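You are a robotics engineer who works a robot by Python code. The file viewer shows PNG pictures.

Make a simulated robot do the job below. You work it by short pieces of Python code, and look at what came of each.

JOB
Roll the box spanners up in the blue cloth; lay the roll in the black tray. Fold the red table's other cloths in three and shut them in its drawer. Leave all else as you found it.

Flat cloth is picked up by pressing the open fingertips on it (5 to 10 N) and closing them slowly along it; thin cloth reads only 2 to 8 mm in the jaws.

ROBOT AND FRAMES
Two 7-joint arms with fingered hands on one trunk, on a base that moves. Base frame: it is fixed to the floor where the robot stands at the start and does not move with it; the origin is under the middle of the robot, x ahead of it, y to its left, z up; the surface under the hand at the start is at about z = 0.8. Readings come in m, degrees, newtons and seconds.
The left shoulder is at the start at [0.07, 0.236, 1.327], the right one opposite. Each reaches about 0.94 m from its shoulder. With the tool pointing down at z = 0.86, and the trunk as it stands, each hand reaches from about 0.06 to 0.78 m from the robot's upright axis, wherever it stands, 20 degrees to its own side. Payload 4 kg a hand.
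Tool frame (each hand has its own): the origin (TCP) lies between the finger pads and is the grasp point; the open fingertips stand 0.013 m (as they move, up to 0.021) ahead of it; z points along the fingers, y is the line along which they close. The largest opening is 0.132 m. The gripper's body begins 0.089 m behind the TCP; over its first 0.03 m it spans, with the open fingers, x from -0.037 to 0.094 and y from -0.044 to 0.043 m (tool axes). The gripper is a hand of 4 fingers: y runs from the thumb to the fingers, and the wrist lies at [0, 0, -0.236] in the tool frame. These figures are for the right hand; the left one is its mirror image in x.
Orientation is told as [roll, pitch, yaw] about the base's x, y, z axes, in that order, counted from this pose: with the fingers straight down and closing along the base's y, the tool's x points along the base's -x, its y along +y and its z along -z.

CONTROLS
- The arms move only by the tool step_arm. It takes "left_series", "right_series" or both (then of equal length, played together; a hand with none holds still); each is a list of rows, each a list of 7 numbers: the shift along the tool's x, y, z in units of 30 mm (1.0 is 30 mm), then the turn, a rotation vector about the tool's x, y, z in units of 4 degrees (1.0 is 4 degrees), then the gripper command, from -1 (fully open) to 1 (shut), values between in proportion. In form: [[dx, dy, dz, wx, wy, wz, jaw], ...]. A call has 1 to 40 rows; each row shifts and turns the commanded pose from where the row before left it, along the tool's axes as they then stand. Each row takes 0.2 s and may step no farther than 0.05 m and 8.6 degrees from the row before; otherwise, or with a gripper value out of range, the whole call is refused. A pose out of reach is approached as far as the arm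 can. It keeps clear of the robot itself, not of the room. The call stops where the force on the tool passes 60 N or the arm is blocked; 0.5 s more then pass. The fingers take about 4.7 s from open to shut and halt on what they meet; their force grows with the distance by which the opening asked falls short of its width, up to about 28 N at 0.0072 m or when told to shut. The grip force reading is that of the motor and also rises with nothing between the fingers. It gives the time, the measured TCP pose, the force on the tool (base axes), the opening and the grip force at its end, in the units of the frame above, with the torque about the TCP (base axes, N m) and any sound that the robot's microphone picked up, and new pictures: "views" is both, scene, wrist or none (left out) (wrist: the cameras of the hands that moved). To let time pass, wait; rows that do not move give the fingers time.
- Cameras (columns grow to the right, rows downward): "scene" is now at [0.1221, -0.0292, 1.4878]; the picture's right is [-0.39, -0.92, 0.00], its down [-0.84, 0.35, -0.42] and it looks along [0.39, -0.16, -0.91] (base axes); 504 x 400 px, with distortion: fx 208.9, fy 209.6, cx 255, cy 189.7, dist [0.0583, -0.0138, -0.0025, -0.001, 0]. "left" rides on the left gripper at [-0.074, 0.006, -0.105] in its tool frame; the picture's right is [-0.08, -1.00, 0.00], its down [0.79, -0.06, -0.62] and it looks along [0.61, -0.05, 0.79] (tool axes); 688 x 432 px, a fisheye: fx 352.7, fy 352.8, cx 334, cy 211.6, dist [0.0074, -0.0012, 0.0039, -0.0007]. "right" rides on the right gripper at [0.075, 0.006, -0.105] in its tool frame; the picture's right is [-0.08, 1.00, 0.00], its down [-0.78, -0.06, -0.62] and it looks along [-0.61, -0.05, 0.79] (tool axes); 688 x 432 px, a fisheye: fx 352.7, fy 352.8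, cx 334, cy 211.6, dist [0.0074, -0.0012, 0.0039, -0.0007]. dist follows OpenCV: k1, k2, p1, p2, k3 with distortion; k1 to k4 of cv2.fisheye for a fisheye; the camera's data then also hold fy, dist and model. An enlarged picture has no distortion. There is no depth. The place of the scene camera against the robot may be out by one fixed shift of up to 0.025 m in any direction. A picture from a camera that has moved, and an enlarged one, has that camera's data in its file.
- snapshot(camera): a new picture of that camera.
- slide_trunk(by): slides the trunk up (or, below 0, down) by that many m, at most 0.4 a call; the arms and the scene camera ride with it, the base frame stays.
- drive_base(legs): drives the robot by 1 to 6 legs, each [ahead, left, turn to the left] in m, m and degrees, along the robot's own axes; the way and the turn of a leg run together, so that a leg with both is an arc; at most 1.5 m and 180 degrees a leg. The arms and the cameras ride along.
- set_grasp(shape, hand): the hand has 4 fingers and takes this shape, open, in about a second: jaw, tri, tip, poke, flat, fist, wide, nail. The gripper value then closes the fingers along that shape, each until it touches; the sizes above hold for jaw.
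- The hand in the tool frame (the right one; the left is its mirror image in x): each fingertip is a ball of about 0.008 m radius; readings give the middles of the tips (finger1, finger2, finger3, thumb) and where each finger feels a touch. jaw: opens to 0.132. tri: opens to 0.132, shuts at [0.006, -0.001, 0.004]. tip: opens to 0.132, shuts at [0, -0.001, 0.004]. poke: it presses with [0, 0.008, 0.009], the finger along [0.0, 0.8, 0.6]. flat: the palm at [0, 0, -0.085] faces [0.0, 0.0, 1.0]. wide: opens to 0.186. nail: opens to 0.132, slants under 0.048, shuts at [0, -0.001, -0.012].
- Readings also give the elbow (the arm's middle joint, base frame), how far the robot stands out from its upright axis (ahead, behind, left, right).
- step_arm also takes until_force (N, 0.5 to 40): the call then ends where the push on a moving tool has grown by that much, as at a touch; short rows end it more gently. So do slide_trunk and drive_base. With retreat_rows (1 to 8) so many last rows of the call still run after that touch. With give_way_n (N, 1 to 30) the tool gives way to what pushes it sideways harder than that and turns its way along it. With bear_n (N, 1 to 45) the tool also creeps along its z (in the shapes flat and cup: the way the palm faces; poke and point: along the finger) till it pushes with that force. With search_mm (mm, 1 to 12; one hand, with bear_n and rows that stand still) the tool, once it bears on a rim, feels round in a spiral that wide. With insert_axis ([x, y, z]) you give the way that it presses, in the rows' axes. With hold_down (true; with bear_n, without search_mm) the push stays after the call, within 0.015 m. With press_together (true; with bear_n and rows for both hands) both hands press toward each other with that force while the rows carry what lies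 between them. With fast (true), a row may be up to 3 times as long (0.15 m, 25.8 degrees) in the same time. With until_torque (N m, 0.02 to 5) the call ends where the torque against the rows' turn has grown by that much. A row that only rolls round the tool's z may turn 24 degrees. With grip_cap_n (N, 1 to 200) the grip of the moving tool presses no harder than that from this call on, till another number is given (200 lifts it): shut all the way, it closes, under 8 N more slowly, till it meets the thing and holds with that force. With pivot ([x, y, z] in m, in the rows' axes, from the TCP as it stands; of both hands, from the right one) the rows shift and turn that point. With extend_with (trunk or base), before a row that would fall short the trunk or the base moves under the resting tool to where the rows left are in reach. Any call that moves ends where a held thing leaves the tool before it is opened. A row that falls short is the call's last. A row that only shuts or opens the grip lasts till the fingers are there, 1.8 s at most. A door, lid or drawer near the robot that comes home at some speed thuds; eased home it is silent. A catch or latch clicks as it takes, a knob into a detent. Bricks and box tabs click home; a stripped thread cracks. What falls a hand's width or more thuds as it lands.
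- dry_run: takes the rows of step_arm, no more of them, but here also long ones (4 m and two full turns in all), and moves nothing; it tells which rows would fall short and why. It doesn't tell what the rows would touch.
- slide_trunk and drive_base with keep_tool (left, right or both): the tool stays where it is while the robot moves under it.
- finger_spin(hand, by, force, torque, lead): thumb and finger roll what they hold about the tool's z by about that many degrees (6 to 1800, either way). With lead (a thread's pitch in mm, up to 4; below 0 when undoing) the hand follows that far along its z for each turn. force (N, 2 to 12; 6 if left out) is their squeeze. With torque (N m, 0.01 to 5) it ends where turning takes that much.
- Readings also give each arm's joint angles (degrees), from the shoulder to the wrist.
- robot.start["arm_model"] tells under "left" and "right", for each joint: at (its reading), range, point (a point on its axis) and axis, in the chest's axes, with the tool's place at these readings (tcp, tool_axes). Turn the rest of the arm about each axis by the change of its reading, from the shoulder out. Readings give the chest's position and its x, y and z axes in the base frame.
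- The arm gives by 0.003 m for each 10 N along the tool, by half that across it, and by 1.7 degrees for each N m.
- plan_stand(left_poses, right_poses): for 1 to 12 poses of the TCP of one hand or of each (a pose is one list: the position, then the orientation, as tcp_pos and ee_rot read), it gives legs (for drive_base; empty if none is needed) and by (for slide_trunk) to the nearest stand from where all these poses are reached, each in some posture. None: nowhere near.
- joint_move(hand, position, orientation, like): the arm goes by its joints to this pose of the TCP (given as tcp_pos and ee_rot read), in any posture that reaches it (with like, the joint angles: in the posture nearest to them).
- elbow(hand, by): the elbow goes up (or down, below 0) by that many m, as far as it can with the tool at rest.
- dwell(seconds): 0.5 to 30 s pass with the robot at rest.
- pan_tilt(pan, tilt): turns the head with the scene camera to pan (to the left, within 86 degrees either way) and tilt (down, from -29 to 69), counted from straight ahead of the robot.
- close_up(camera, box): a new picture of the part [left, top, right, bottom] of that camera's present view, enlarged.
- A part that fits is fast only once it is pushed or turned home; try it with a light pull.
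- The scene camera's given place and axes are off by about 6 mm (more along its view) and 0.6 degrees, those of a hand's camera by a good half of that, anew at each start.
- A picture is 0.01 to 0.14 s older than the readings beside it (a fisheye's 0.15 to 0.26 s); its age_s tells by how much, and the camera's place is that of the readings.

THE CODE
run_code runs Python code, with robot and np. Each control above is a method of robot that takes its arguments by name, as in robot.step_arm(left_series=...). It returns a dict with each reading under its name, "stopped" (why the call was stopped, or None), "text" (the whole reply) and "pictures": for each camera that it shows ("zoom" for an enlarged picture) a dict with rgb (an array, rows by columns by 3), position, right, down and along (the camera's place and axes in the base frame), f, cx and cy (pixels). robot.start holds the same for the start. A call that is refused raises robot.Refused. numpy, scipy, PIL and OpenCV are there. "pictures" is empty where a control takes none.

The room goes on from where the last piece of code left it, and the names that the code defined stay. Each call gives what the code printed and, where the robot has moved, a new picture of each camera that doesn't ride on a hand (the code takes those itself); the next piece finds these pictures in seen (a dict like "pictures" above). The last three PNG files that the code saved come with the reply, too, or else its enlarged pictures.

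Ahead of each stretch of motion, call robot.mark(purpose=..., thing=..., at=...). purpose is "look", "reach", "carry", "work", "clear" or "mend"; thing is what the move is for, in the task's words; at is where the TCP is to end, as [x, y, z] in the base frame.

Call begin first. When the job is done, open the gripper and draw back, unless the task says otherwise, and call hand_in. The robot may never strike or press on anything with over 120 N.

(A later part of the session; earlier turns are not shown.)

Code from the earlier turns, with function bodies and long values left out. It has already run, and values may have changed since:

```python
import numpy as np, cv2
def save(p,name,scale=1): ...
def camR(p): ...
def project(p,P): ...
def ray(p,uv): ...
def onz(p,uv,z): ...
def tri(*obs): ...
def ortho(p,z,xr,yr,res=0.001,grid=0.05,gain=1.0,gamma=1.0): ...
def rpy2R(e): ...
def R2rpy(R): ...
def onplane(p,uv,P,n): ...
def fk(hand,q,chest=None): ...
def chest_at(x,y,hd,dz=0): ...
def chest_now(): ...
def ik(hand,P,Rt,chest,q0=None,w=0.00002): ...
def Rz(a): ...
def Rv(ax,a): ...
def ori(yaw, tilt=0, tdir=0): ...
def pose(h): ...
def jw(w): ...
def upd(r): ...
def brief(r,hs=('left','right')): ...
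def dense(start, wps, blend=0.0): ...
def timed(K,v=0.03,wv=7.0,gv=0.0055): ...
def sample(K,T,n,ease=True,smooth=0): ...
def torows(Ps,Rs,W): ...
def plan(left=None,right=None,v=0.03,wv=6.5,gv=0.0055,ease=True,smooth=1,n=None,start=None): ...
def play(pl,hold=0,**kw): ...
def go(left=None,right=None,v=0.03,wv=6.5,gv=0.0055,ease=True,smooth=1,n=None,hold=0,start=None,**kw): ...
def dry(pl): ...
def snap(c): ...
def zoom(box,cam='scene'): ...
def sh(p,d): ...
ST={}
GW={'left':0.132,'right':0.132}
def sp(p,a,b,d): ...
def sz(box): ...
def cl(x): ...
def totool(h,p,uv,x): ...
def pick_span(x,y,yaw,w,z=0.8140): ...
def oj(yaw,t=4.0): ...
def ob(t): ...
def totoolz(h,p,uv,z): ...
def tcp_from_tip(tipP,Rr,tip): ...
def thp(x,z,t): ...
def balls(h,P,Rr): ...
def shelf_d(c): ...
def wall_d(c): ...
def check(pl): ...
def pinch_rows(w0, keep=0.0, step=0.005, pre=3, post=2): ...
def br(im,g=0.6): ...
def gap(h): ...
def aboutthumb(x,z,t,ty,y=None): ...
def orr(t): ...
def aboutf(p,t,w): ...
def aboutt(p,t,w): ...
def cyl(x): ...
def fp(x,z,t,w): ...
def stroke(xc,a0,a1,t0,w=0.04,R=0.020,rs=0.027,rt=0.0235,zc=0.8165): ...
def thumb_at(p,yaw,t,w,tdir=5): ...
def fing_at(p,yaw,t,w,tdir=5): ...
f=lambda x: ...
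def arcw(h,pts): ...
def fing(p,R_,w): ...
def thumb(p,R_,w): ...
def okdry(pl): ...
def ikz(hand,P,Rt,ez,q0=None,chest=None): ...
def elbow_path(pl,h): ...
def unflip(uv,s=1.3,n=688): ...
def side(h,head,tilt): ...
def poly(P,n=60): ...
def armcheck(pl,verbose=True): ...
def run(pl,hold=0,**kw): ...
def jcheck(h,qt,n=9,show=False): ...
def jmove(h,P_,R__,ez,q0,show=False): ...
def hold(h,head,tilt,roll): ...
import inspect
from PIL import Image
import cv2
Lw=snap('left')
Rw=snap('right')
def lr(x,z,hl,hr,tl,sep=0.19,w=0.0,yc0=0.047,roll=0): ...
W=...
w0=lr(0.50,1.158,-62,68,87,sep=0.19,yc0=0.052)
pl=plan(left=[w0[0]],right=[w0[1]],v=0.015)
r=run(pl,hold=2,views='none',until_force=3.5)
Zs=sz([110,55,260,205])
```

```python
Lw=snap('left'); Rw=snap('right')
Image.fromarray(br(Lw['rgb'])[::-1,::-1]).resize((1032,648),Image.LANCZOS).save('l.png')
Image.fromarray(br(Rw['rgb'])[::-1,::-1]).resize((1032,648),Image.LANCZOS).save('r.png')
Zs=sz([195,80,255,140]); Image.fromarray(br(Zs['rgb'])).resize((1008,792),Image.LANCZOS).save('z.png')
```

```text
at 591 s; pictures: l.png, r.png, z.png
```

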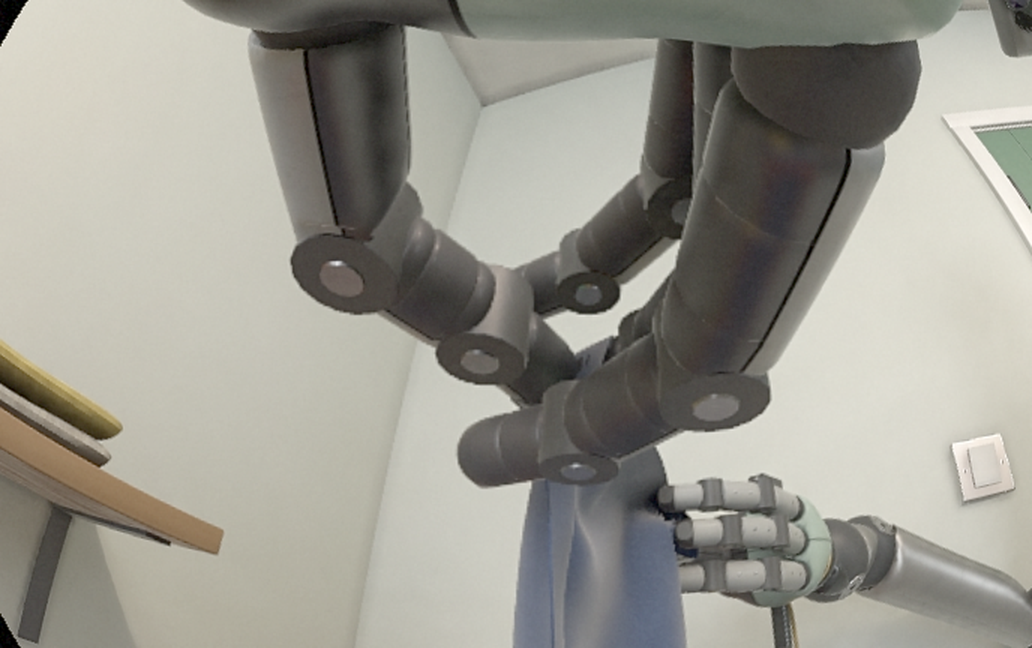

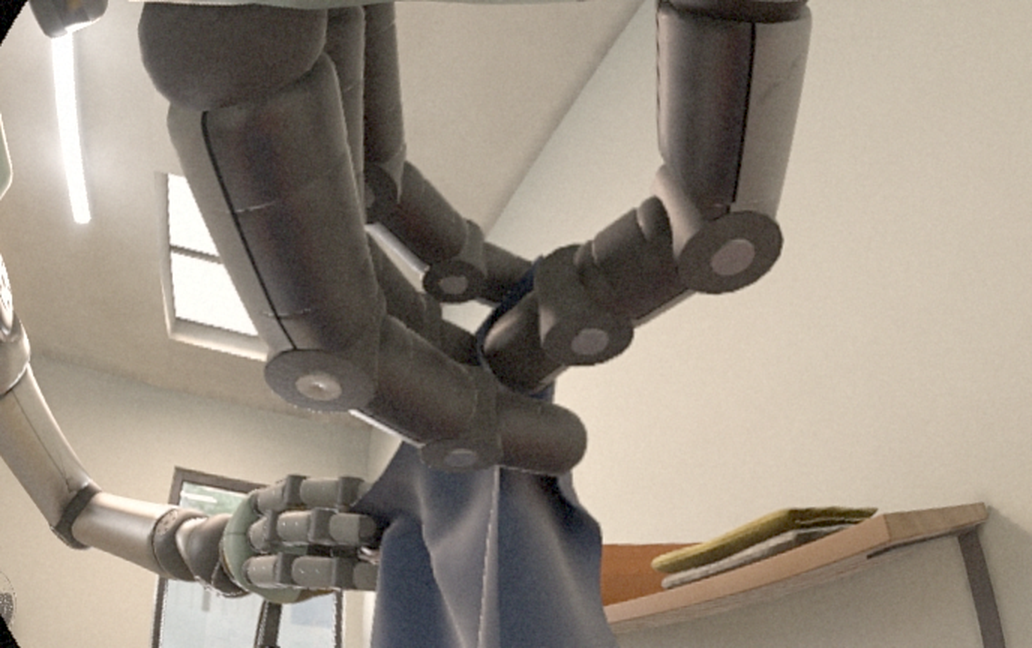

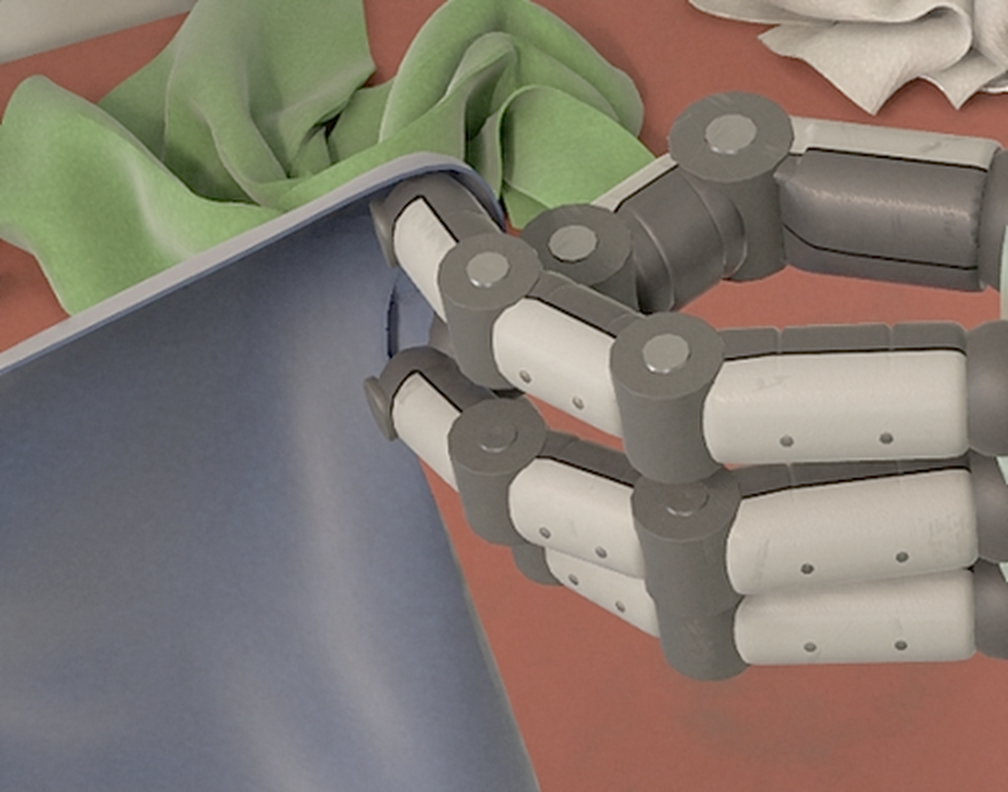

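```python
Y=0.052
W=[lr(0.545,1.135,-60,66,84,0.187,yc0=Y),lr(0.60,1.093,-56,62,80,0.185,yc0=Y),lr(0.68,1.022,-52,56,73,0.18,yc0=Y),lr(0.77,0.932,-44,50,65,0.176,yc0=Y),lr(0.845,0.862,-36,43,59,0.172,yc0=Y)]
pl=plan(left=[w[0] for w in W],right=[w[1] for w in W],v=0.02)
robot.mark(purpose='carry',thing='blue cloth',at=[0.845,0.083,0.862])
r=run(pl,hold=1,views='none'); brief(r); print(gap('left'),gap('right'))
Zs=sz([130,70,280,215]); Image.fromarray(br(Zs['rgb'])).resize((1008,792),Image.LANCZOS).save('z.png')
```

```text
rows 25 clear: shelf 0.107 wall 0.169 hands 0.147
left arm clear: shelf 0.106 wall 0.286 table 0.116 q [ 62.   3. -92.  11.  -9.  26. -21.]
right arm clear: shelf 0.187 wall 0.011 table 0.116 q [ 59.   6. -53.  13. -27.  15. -57.]
t 597.3 stopped: None
left p [0.8402, 0.1704, 0.8587] rot [0.0, 59.0, 144.3] F [-1.7, -1.6, -1.4] w 0.0 gf 16.2 elb [0.364, 0.2802, 1.1671] q [61.7, 2.7, -76.1, 10.1, -18.0, 23.7, -37.4]
right p [0.8568, -0.0041, 0.8592] rot [0.0, -58.9, 42.9] F [-0.1, 0.2, 0.5] w 0.0 gf 16.1 elb [0.4069, -0.189, 1.1671] q [59.0, 5.6, -41.2, 10.8, -31.3, 10.1, -68.9]
  | left joints allow a turn about the tool's z of: [190.0, -200.0]
  | right joints allow a turn about the tool's z of: [240.0, -210.0]
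  | stops so far: 1
0.0125 0.0137
at 597 s; pictures: scene, z.png
```

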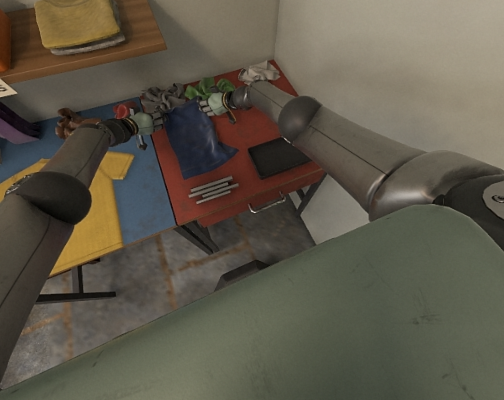

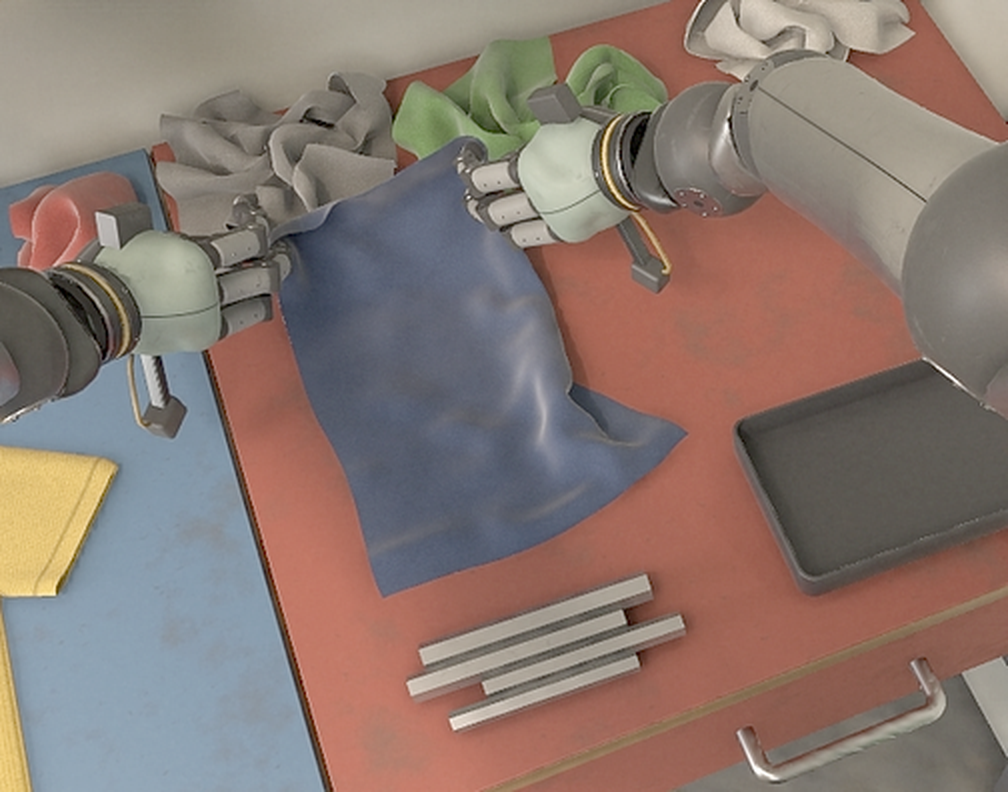

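```python
robot.mark(purpose='clear',thing='blue cloth',at=[0.78,0.08,0.93])
a=lr(0.845,0.860,-36,43,59,0.178,w=0.04,yc0=Y)
b=lr(0.825,0.875,-36,43,59,0.25,w=0.045,yc0=Y)
c=lr(0.77,0.93,-30,36,52,0.30,w=0.045,yc0=Y)
pl=plan(left=[a[0],b[0],c[0]],right=[a[1],b[1],c[1]],v=0.02)
r=run(pl,hold=0,views='none'); brief(r)
Zs=sz([130,70,280,215]); Image.fromarray(br(Zs['rgb'])).resize((1008,792),Image.LANCZOS).save('z.png')
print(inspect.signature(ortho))
```

```text
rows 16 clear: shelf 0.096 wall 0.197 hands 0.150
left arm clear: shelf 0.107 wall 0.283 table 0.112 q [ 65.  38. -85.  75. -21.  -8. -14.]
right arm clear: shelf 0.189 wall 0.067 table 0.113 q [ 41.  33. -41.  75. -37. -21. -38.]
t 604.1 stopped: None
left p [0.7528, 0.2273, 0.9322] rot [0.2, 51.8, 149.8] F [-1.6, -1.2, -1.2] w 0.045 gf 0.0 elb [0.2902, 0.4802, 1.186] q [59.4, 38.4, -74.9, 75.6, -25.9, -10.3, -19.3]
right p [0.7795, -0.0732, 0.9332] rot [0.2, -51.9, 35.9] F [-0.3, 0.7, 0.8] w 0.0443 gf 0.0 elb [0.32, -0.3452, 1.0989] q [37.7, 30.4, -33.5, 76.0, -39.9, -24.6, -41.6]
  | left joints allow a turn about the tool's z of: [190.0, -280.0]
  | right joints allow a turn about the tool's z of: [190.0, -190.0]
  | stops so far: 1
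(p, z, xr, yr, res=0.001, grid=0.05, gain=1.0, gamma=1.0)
at 604 s; pictures: scene, z.png
```

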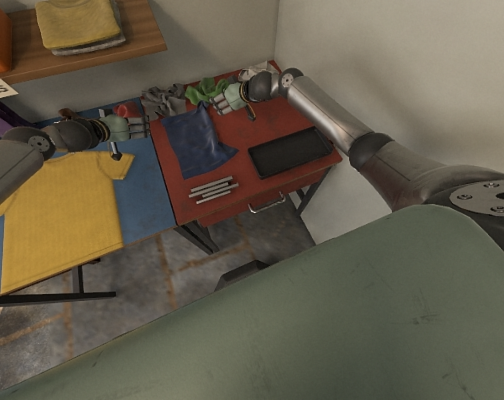

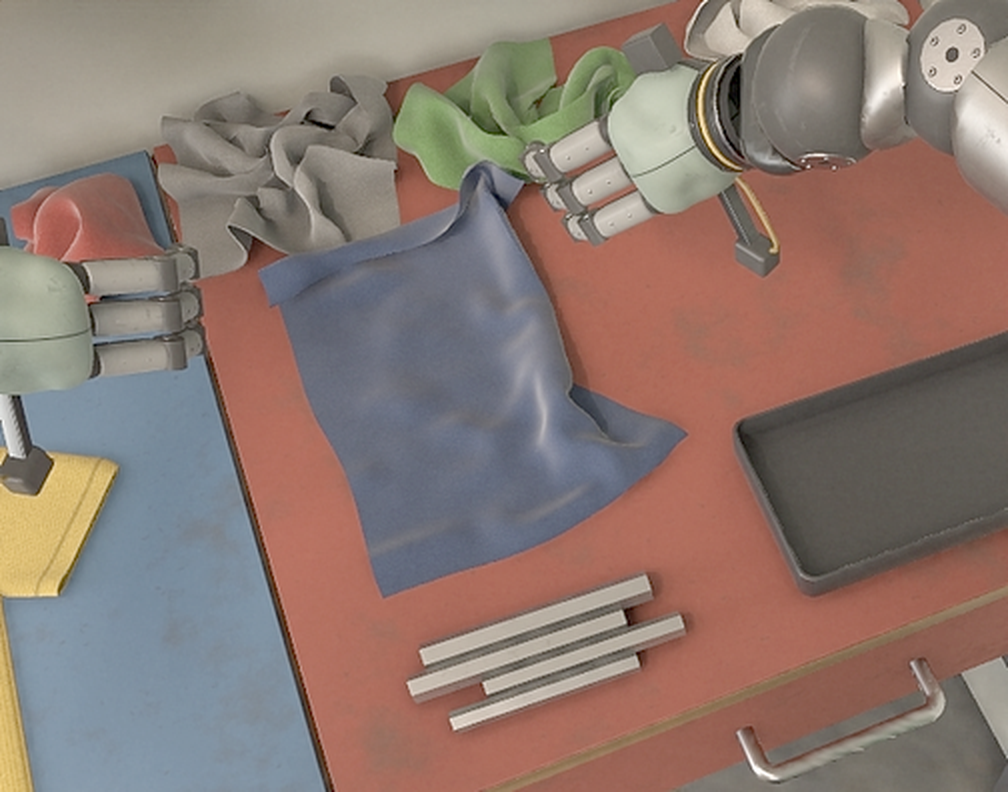

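```python
def top(xr=(0.42,0.98),yr=(-0.18,0.26),z=0.802,box=[125,75,285,215],name='o.png',res=0.0006,g=0.65):
    global Zs
    Zs=sz(box); o=ortho(Zs,z,xr,yr,res=res,gamma=g)
    (o if isinstance(o,Image.Image) else Image.fromarray(o)).save(name); return o
o=top(); print(type(o))
```

```text
<class 'numpy.ndarray'>
at 604 s; pictures: o.png
```

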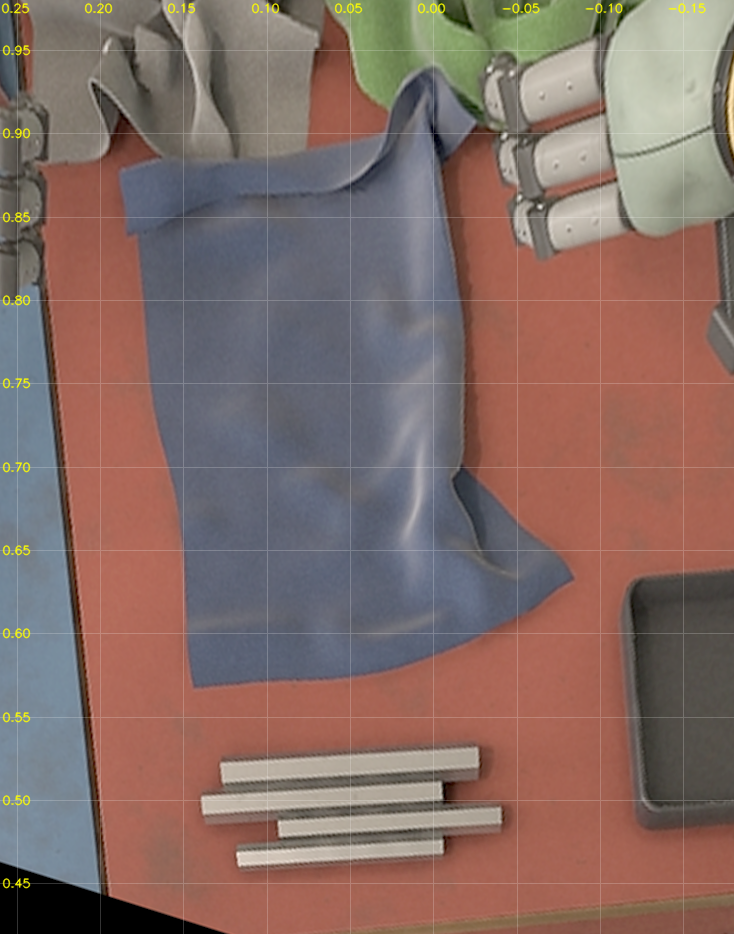

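```python
def pin(h,txy,yaw,w=0.03,z=0.8145,tl=1.5):
    R_=ori(yaw,tl,yaw+90); p=thumb([txy[0],txy[1],0.81],R_,w)[0]; p[2]=z
    if h=='right': p=p+np.array([0.001,-0.005,0])
    return (p,R_,w)
up=lambda a,dz,w=None: (a[0]+np.array([0,0,dz]),a[1],a[2] if w is None else w)
pL=pin('left',(0.581,0.132),-177); pR=pin('right',(0.636,-0.063),27)
print(f(pL[0]),f(pR[0]))
robot.mark(purpose='reach',thing='blue cloth',at=f(pR[0]))
pl=plan(left=[(np.array([0.65,0.17,0.90]),ori(-190,22,-30),0.035),up(pL,0.022)],right=[(np.array([0.68,-0.06,0.90]),ori(30,22,36),0.035),up(pR,0.022)],v=0.03)
r=run(pl,hold=1,views='none'); brief(r)
Lw=zoom([200,90,480,350],'left'); Rw=zoom([200,90,480,350],'right')
def dots(p,pts,sc=1.0,g=0.6):
    im=br(p['rgb'],g).copy()
    for P_ in pts:
        u,v=np.array(project(p,np.array(P_,float))).ravel()[:2]; cv2.circle(im,(int(round(u)),int(round(v))),5,(255,255,0),1)
    return im
def tips(a,z=0.802):
    p,R_,w=a; o=[p+R_@np.array(t) for t in ([0,-(w/2+0.0095),0.004],[0,w/2+0.007,0.005],[0.023,w/2+0.007,0.005],[-0.023,w/2+0.007,0.005])]
    return [np.array([q[0],q[1],z]) for q in o]
Image.fromarray(np.hstack([dots(Lw,tips(pL)),dots(Rw,tips(pR))])).save('w.png')
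```

```text
[0.5823, 0.1076, 0.8145] [0.6259, -0.0463, 0.8145]
rows 12 clear: shelf 0.097 wall 0.226 hands 0.072
left arm clear: shelf 0.117 wall 0.362 table 0.178 q [ 66.   6. -77.  54. -82. -24.  41.]
right arm clear: shelf 0.137 wall 0.078 table 0.178 q [ 64.  15. -70.  51. -83. -26.   9.]
t 607.9 stopped: None
left p [0.5828, 0.1064, 0.8367] rot [1.5, -0.1, -176.7] F [-0.2, 0.7, -1.3] w 0.0299 gf 0.1 elb [0.3809, 0.3059, 1.2129] q [70.7, 6.9, -88.5, 57.3, -77.4, -14.6, 46.3]
right p [0.6258, -0.0458, 0.8349] rot [1.6, -0.1, 27.0] F [0.6, -0.2, 1.0] w 0.0306 gf 0.0 elb [0.4119, -0.2361, 1.1811] q [62.7, 14.8, -67.0, 52.3, -84.0, -28.4, 8.6]
  | left joints allow a turn about the tool's z of: [250.0, -130.0]
  | right joints allow a turn about the tool's z of: [160.0, -220.0]
  | stops so far: 1
at 608 s; pictures: scene, w.png
```

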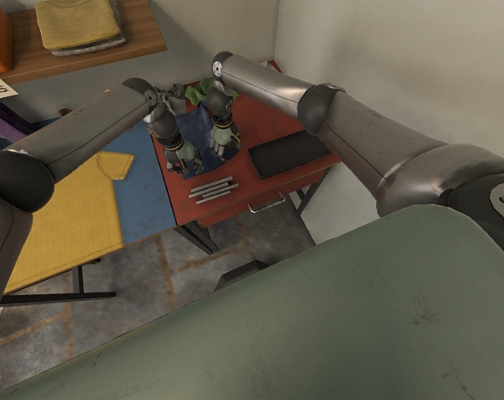

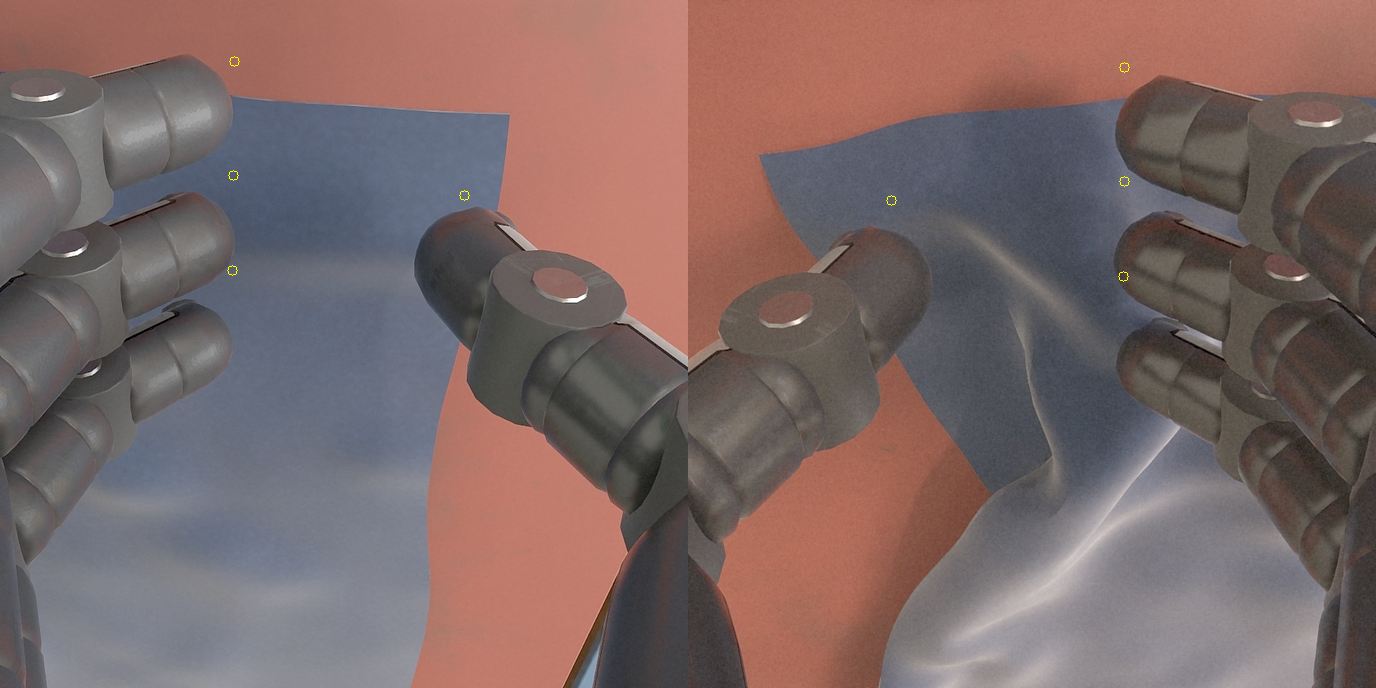

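```python
pR=pin('right',(0.637,-0.069),27)
robot.mark(purpose='reach',thing='blue cloth',at=f(pR[0]))
pl=plan(left=[pL],right=[pR],v=0.012); r=run(pl,views='none')
def pinch(hs,w0=0.03,keep=-0.3,bear=6.5,cap=16,pre=4):
    rows=pinch_rows(w0,keep,step=0.004,pre=pre,post=1)
    r=upd(robot.step_arm(**{h+'_series':rows for h in hs},bear_n=bear,grip_cap_n=cap,views='none'))
    for h in hs: GW[h]=0.0
    brief(r,hs); print({h:gap(h) for h in hs}); return r
r=pinch(('left','right'))
Lw=zoom([200,90,480,350],'left'); Rw=zoom([200,90,480,350],'right')
Image.fromarray(np.hstack([br(Lw['rgb']),br(Rw['rgb'])])).save('w.png')
```

```text
rows 4 clear: shelf 0.161 wall 0.348 hands 0.070
left arm clear: shelf 0.132 wall 0.387 table 0.156 q [ 69.   6. -90.  53. -74. -14.  43.]
right arm clear: shelf 0.138 wall 0.177 table 0.156 q [ 62.  14. -70.  48. -80. -26.   5.]
t 611.1 stopped: stopped in row 5 (right hand): the held thing left the tool; the commanded pose is now the measured one
left p [0.584, 0.1061, 0.8097] rot [1.7, 0.3, -177.1] F [-0.1, 0.7, 0.1] w 0.0173 gf 5.3 elb [0.38, 0.2981, 1.208] q [70.4, 5.6, -93.9, 54.2, -72.2, -11.5, 44.8]
right p [0.6263, -0.0502, 0.8144] rot [1.5, -0.2, 27.0] F [-0.5, 1.3, 6.5] w 0.0256 gf 0.0 elb [0.4141, -0.2372, 1.1869] q [64.6, 15.2, -76.1, 51.2, -78.4, -21.6, 8.7]
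  | left joints allow a turn about the tool's z of: [250.0, -260.0]
  | right joints allow a turn about the tool's z of: [170.0, -220.0]
  | stops so far: 1
  | stopped in row 5 (right hand): the held thing left the tool; the commanded pose is now the measured one
{'left': 0.0276, 'right': 0.0439}
at 611 s; pictures: scene, w.png
```

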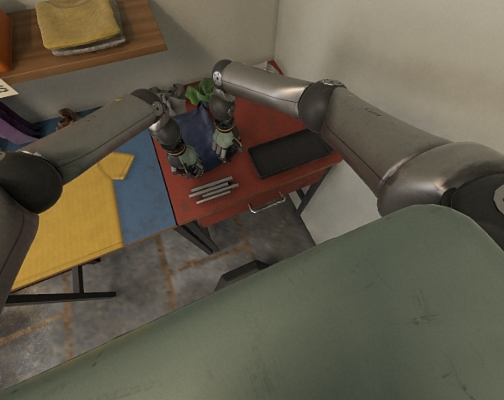

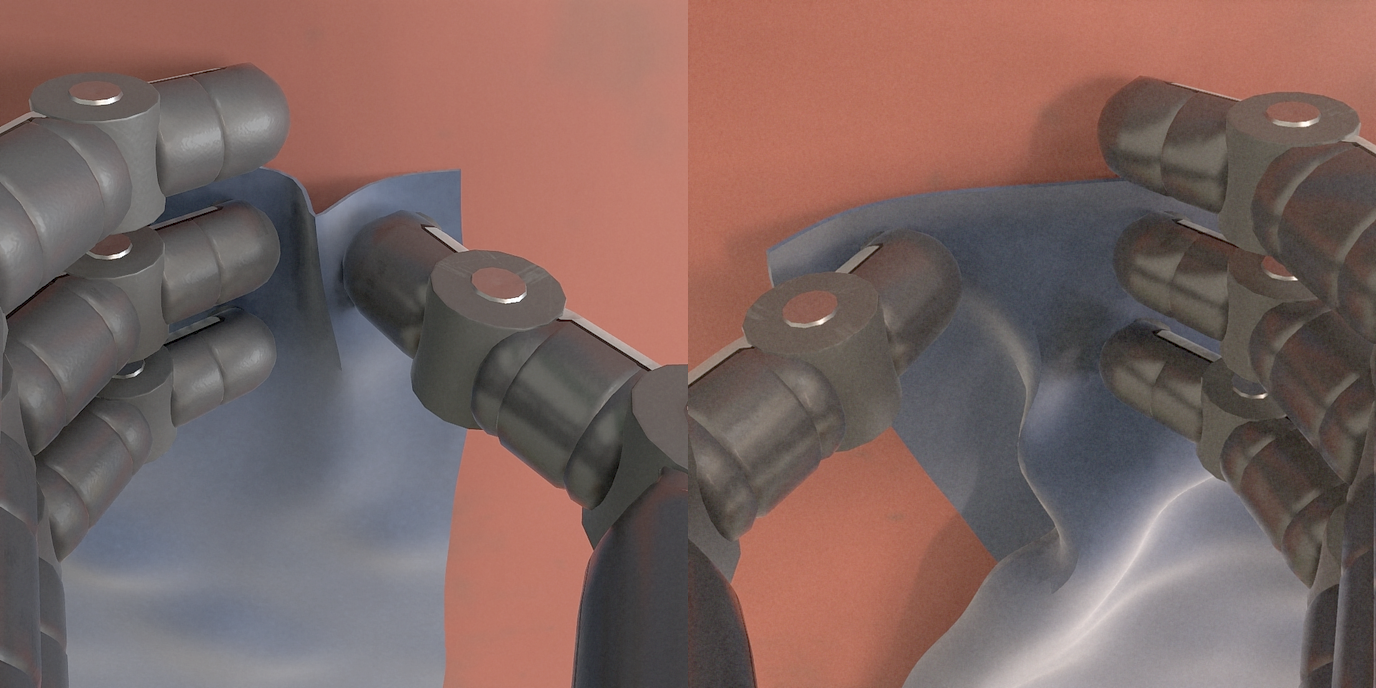

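```python
def pinch2(ws,keep=-0.3,bear=6.5,cap=16,pre=1,step=0.004):
    n=int(np.ceil(max(ws.values())/step)); ser={}
    for h,w0 in ws.items(): ser[h+'_series']=pinch_rows(w0,keep,step=w0/n+1e-9,pre=pre,post=1)
    r=upd(robot.step_arm(**ser,bear_n=bear,grip_cap_n=cap,views='none'))
    for h in ws: GW[h]=0.0
    brief(r,tuple(ws)); print({h:gap(h) for h in ws}); return r
def wv2(name='w.png',box=[200,90,480,350]):
    global Lw,Rw
    Lw=zoom(box,'left'); Rw=zoom(box,'right'); Image.fromarray(np.hstack([br(Lw['rgb']),br(Rw['rgb'])])).save(name)
r=pinch2({'left':0.013,'right':0.025}); wv2()
```

```text
t 616.7 stopped: stopped in row 9 (right hand): the held thing left the tool; the commanded pose is now the measured one
left p [0.5848, 0.104, 0.8098] rot [1.7, 0.3, -177.2] F [0.3, 0.9, 0.8] w 0.0036 gf 15.8 elb [0.38, 0.295, 1.2081] q [70.4, 5.1, -93.8, 53.7, -72.2, -11.5, 44.7]
right p [0.6253, -0.0468, 0.8144] rot [1.6, -0.2, 27.0] F [0.2, -0.3, 5.7] w 0.0 gf 0.0 elb [0.414, -0.2351, 1.187] q [64.6, 14.9, -76.0, 51.1, -78.4, -21.7, 9.0]
  | left joints allow a turn about the tool's z of: [250.0, -240.0]
  | right joints allow a turn about the tool's z of: [170.0, -220.0]
  | stops so far: 1
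  | stopped in row 9 (right hand): the held thing left the tool; the commanded pose is now the measured one
{'left': 0.0168, 'right': 0.0148}
at 617 s; pictures: scene, w.png
```

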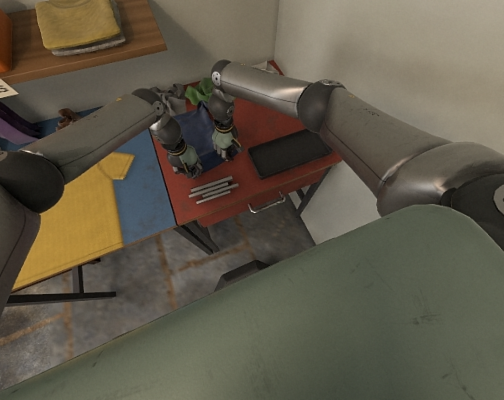

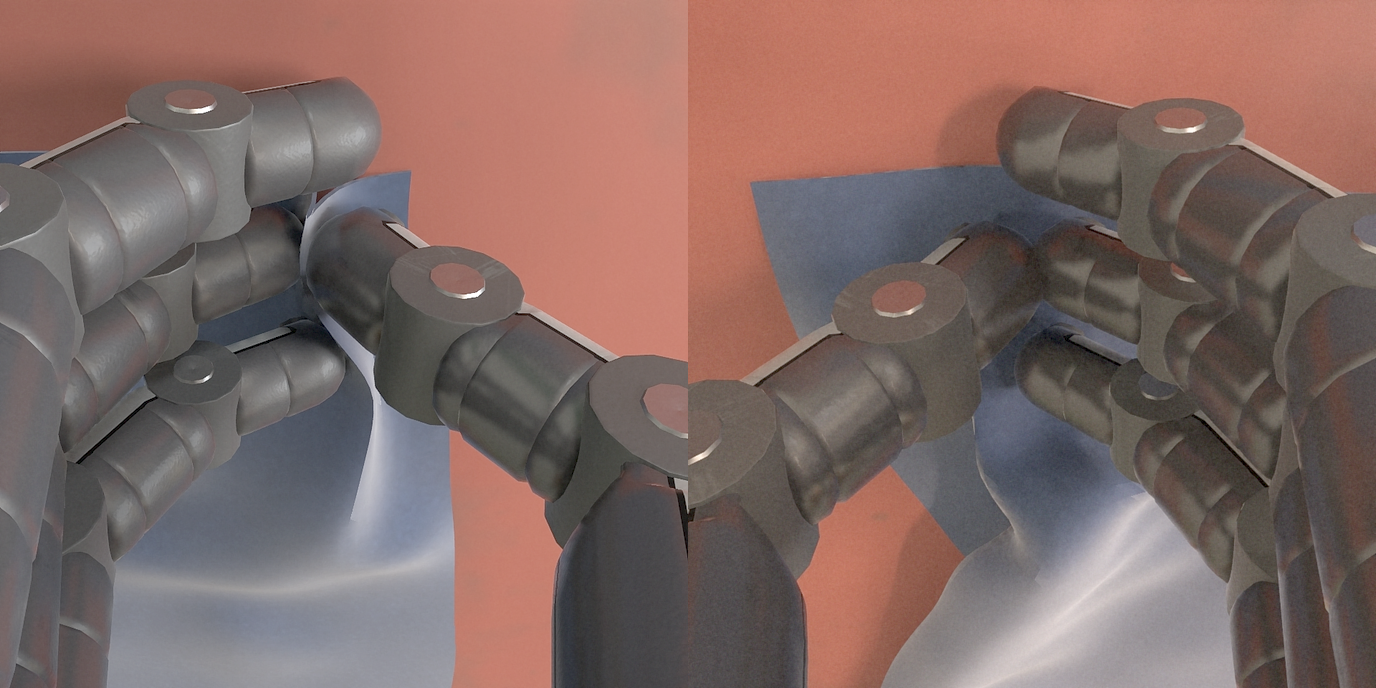

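```python
robot.mark(purpose='work',thing='blue cloth',at=[0.572,-0.062,0.814])
pl=plan(right=[(np.array([0.572,-0.062,0.8144]),ori(8,1.5,98),0.0)],v=0.008)
r=run(pl,views='none',bear_n=6.5); brief(r); wv2()
o=top()
```

```text
rows 9 clear: shelf 0.167 wall 0.343 hands 0.069
right arm clear: shelf 0.138 wall 0.128 table 0.156 q [ 58.  23. -71.  70. -83. -28.  37.]
t 619.4 stopped: None
left p [0.5845, 0.1022, 0.8102] rot [1.8, 0.3, -177.3] F [-0.5, -1.5, 3.0] w 0.0007 gf 15.9 elb [0.38, 0.295, 1.2081] q [70.4, 5.1, -93.8, 53.7, -72.2, -11.5, 44.6]
right p [0.5729, -0.0614, 0.8159] rot [1.9, -0.2, 7.9] F [2.4, 3.2, 6.7] w 0.0 gf 15.7 elb [0.3909, -0.2878, 1.161] q [57.9, 23.5, -70.5, 70.8, -83.0, -27.9, 37.4]
  | right joints allow a turn about the tool's z of: [130.0, -240.0]
  | stops so far: 1
at 620 s; pictures: scene, w.png, o.png
```

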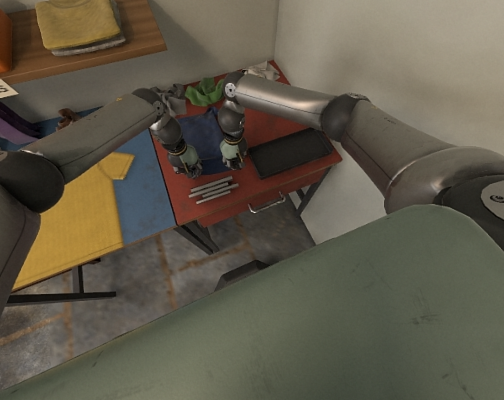

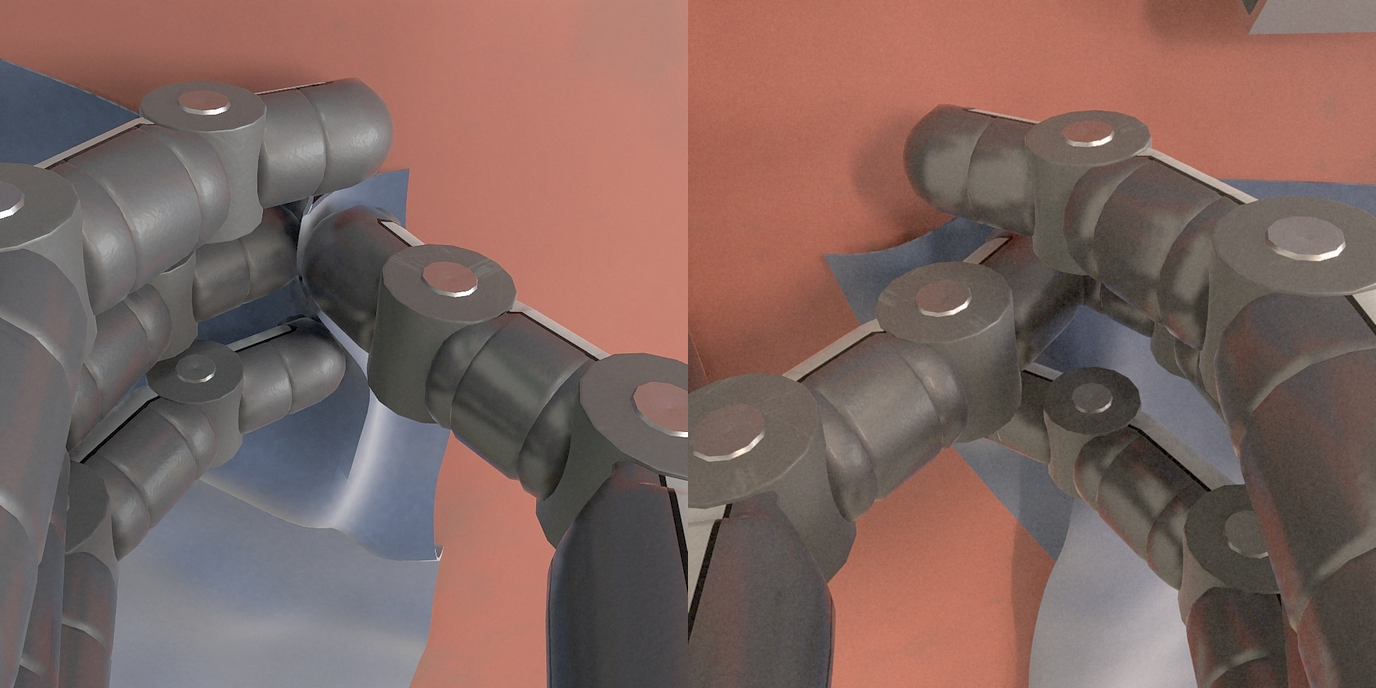

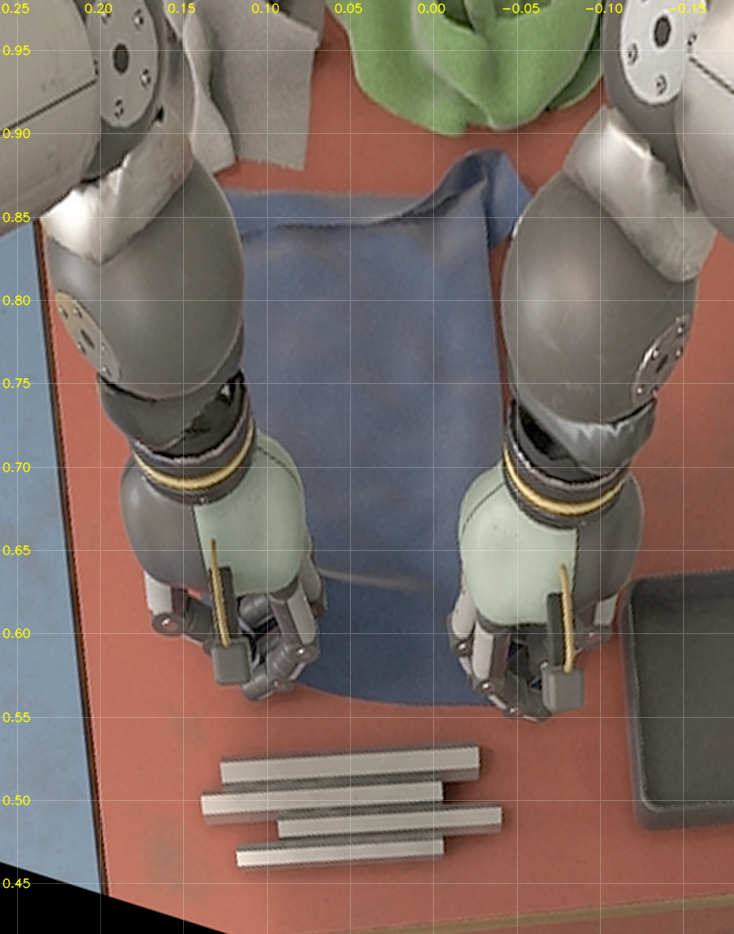

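```python
for uv in ((138,257),(260,222),(270,440),(375,558),(600,183),(345,680)): print(uv,f(onz(Rw,uv,0.803)))
robot.mark(purpose='mend',thing='blue cloth',at=[0.575,-0.06,0.8145])
pl=plan(right=[(np.array([0.574,-0.062,0.826]),ori(8,1.5,98),0.0),(np.array([0.576,-0.062,0.832]),ori(4,2.5,94),0.03)],v=0.012)
r=run(pl,hold=1,views='none'); brief(r,('right',)); wv2()
```

```text
(138, 257) [0.5772, -0.0955, 0.803]
(260, 222) [0.5691, -0.0737, 0.803]
(270, 440) [0.6241, -0.0712, 0.803]
(375, 558) [0.6668, -0.044, 0.803]
(600, 183) [0.5591, -0.0155, 0.803]
(345, 680) [0.7287, -0.0472, 0.803]
rows 9 clear: shelf 0.216 wall 0.339 hands 0.077
right arm clear: shelf 0.183 wall 0.121 table 0.157 q [ 61.  24. -73.  72. -83. -24.  43.]
t 622.9 stopped: None
right p [0.5744, -0.0634, 0.8289] rot [2.0, 0.0, 4.0] F [0.5, -0.1, 1.1] w 0.0288 gf 0.0 elb [0.4098, -0.2969, 1.2051] q [67.8, 25.5, -86.5, 75.0, -76.8, -16.3, 47.8]
  | right joints allow a turn about the tool's z of: [130.0, -250.0]
  | stops so far: 1
at 623 s; pictures: scene, w.png
```

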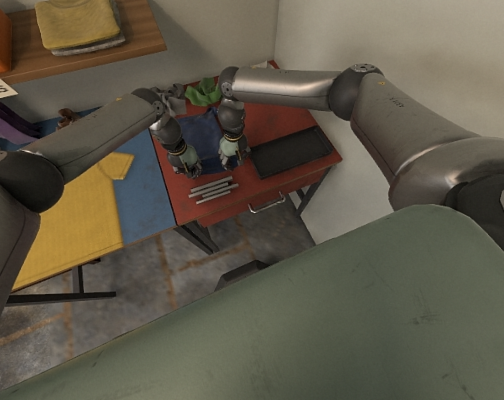

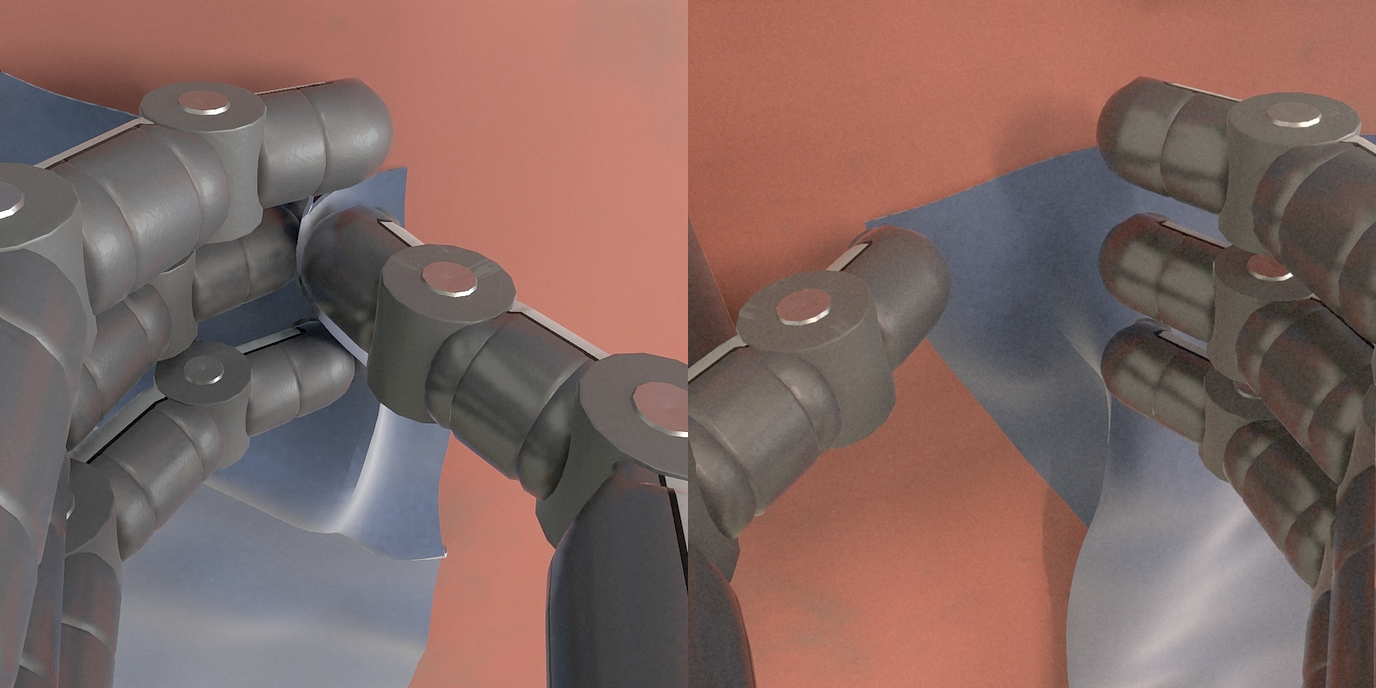

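```python
c=onz(Rw,(180,222),0.803); e1=onz(Rw,(410,148),0.803); e2=onz(Rw,(400,527),0.803); print(f(c),f(e1),f(e2))
u1=(e1-c)/np.linalg.norm(e1-c); u2=(e2-c)/np.linalg.norm(e2-c); b=(u1+u2)/np.linalg.norm(u1+u2)
t=c+0.0165*b; yw=np.degrees(np.arctan2(-u1[0],u1[1])); print(f(t),yw)
pR=pin('right',t[:2]-np.array([0.001,-0.005]),yw+3,w=0.029,z=0.8165,tl=2.5); print(f(pR[0]))
robot.mark(purpose='mend',thing='blue cloth',at=f(pR[0]))
pl=plan(right=[up(pR,0.008),pR],v=0.012); r=run(pl,views='none')
r=pinch2({'right':0.029},pre=4,keep=0.0,bear=7.5); wv2()
```

```text
[0.577, -0.0918, 0.803] [0.5627, -0.0479, 0.803] [0.6739, -0.0445, 0.803]
[0.5834, -0.0766, 0.803] 18.051135625118597
[0.5749, -0.0544, 0.8165]
rows 6 clear: shelf 0.213 wall 0.340 hands 0.072
right arm clear: shelf 0.179 wall 0.116 table 0.158 q [ 69.  23. -90.  71. -74. -14.  30.]
t 626.5 stopped: stopped in row 6 (right hand): the held thing left the tool; the commanded pose is now the measured one
right p [0.5754, -0.0533, 0.8143] rot [2.6, 0.0, 21.3] F [-0.1, 1.3, 7.0] w 0.0212 gf 0.1 elb [0.4179, -0.283, 1.2159] q [70.7, 23.2, -94.3, 72.2, -71.6, -11.1, 31.3]
  | left_mean force: [0.12, 0.17, 3.19]
  | right_mean force: [0.38, -0.69, 4.7]
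  | right joints allow a turn about the tool's z of: [150.0, -230.0]
  | stops so far: 1
  | stopped in row 6 (right hand): the held thing left the tool; the commanded pose is now the measured one
{'right': 0.0364}
at 627 s; pictures: scene, w.png
```

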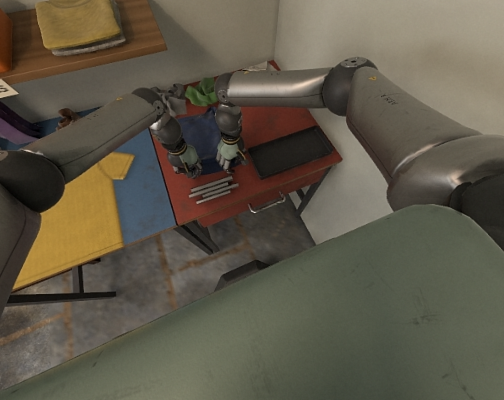

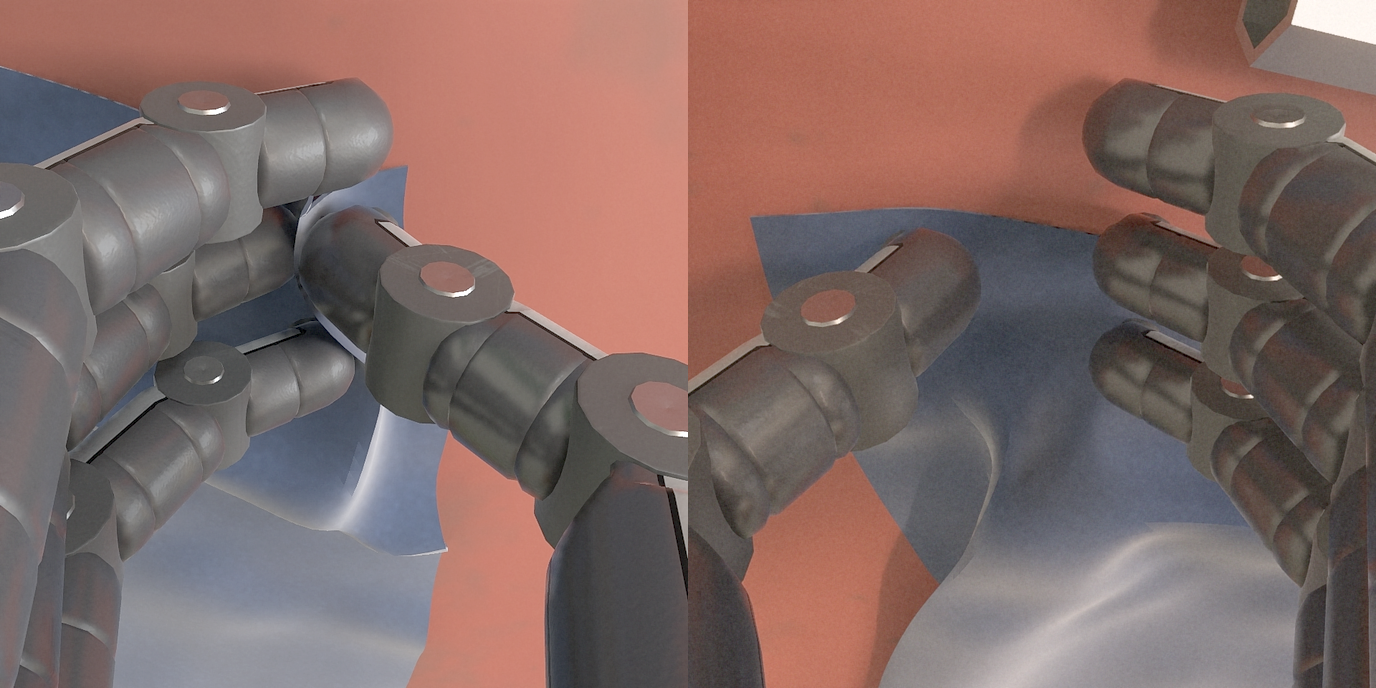

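```python
print(r['text'][-1500:])
p,R_=pose('right')[:2]
for t_ in ST['right_fingertips']: print(f(p+R_@np.array(t_)))
p,R_=pose('left')[:2]
for t_ in ST['left_fingertips']: print(f(p+R_@np.array(t_)))
Zs=sz([205,135,255,180]); Image.fromarray(br(Zs['rgb'])).resize((1008,792),Image.LANCZOS).save('z.png')
Z=zoom([260,130,420,290],'right'); Image.fromarray(br(Z['rgb'])).save('r.png')
```

```text
time_s: 626.5
left_tcp_pos: [0.5847, 0.1033, 0.8108]
left_ee_rot: [1.7, 0.2, -177.2]
left_force: [-0.1, 0.7, 0.1]
left_mean force: [0.12, 0.17, 3.19]
left_ft_torque: [-0.16, 0.04, -0.01]
left_gripper_width: 0.0004
left_finger_force: 16.3
left_shape: jaw
left_fingertips: [[-0.0226, 0.0, 0.002], [-0.0006, 0.0111, 0.0044], [0.0231, 0.0005, 0.0017], [0.0009, -0.0052, 0.0006]]
left_joint angles: [70.5, 4.9, -93.8, 53.5, -72.4, -11.4, 44.7]
left_elbow: [0.381, 0.2941, 1.2087]
right_tcp_pos: [0.5754, -0.0533, 0.8143]
right_ee_rot: [2.6, 0.0, 21.3]
right_force: [-0.1, 1.3, 7.0]
right_mean force: [0.38, -0.69, 4.7]
right_ft_torque: [-0.07, 0.02, 0.01]
right_gripper_width: 0.0212
right_finger_force: 0.1
right_shape: jaw
right_fingertips: [[0.023, 0.0195, 0.005], [0.0007, 0.0198, 0.0057], [-0.0227, 0.0177, 0.0049], [0.0007, -0.0165, 0.0025]]
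right_joint angles: [70.7, 23.2, -94.3, 72.2, -71.6, -11.1, 31.3]
right_elbow: [0.4179, -0.283, 1.2159]
right joints allow a turn about the tool's z of: [150.0, -230.0]
trunk travel left (down, up): [-0.806, 0.134]
robot x, y, heading: [0.0052, 0.0315, 5.2]
stands out: [0.66, 0.29, 0.31, 0.42]
chest position: [0.0104, 0.0246, 1.3269]
chest axes: [[0.9958, 0.0913, -0.0037], [-0.0913, 0.9958, 0.0002], [0.0037, 0.0001, 1.0]]
head pan, tilt: [-22.8, 64.8]
stops so far: 1
stopped in row 6 (right hand): the held thing left the tool; the commanded pose is now the measured one
[0.5468, -0.0433, 0.8102]
[0.5675, -0.0349, 0.8095]
[0.59, -0.0284, 0.8102]
[0.5807, -0.0688, 0.8111]
[0.5621, 0.1021, 0.8087]
[0.5847, 0.0921, 0.8067]
[0.6078, 0.1039, 0.8092]
[0.5853, 0.1085, 0.81]
at 627 s; pictures: z.png, r.png
```

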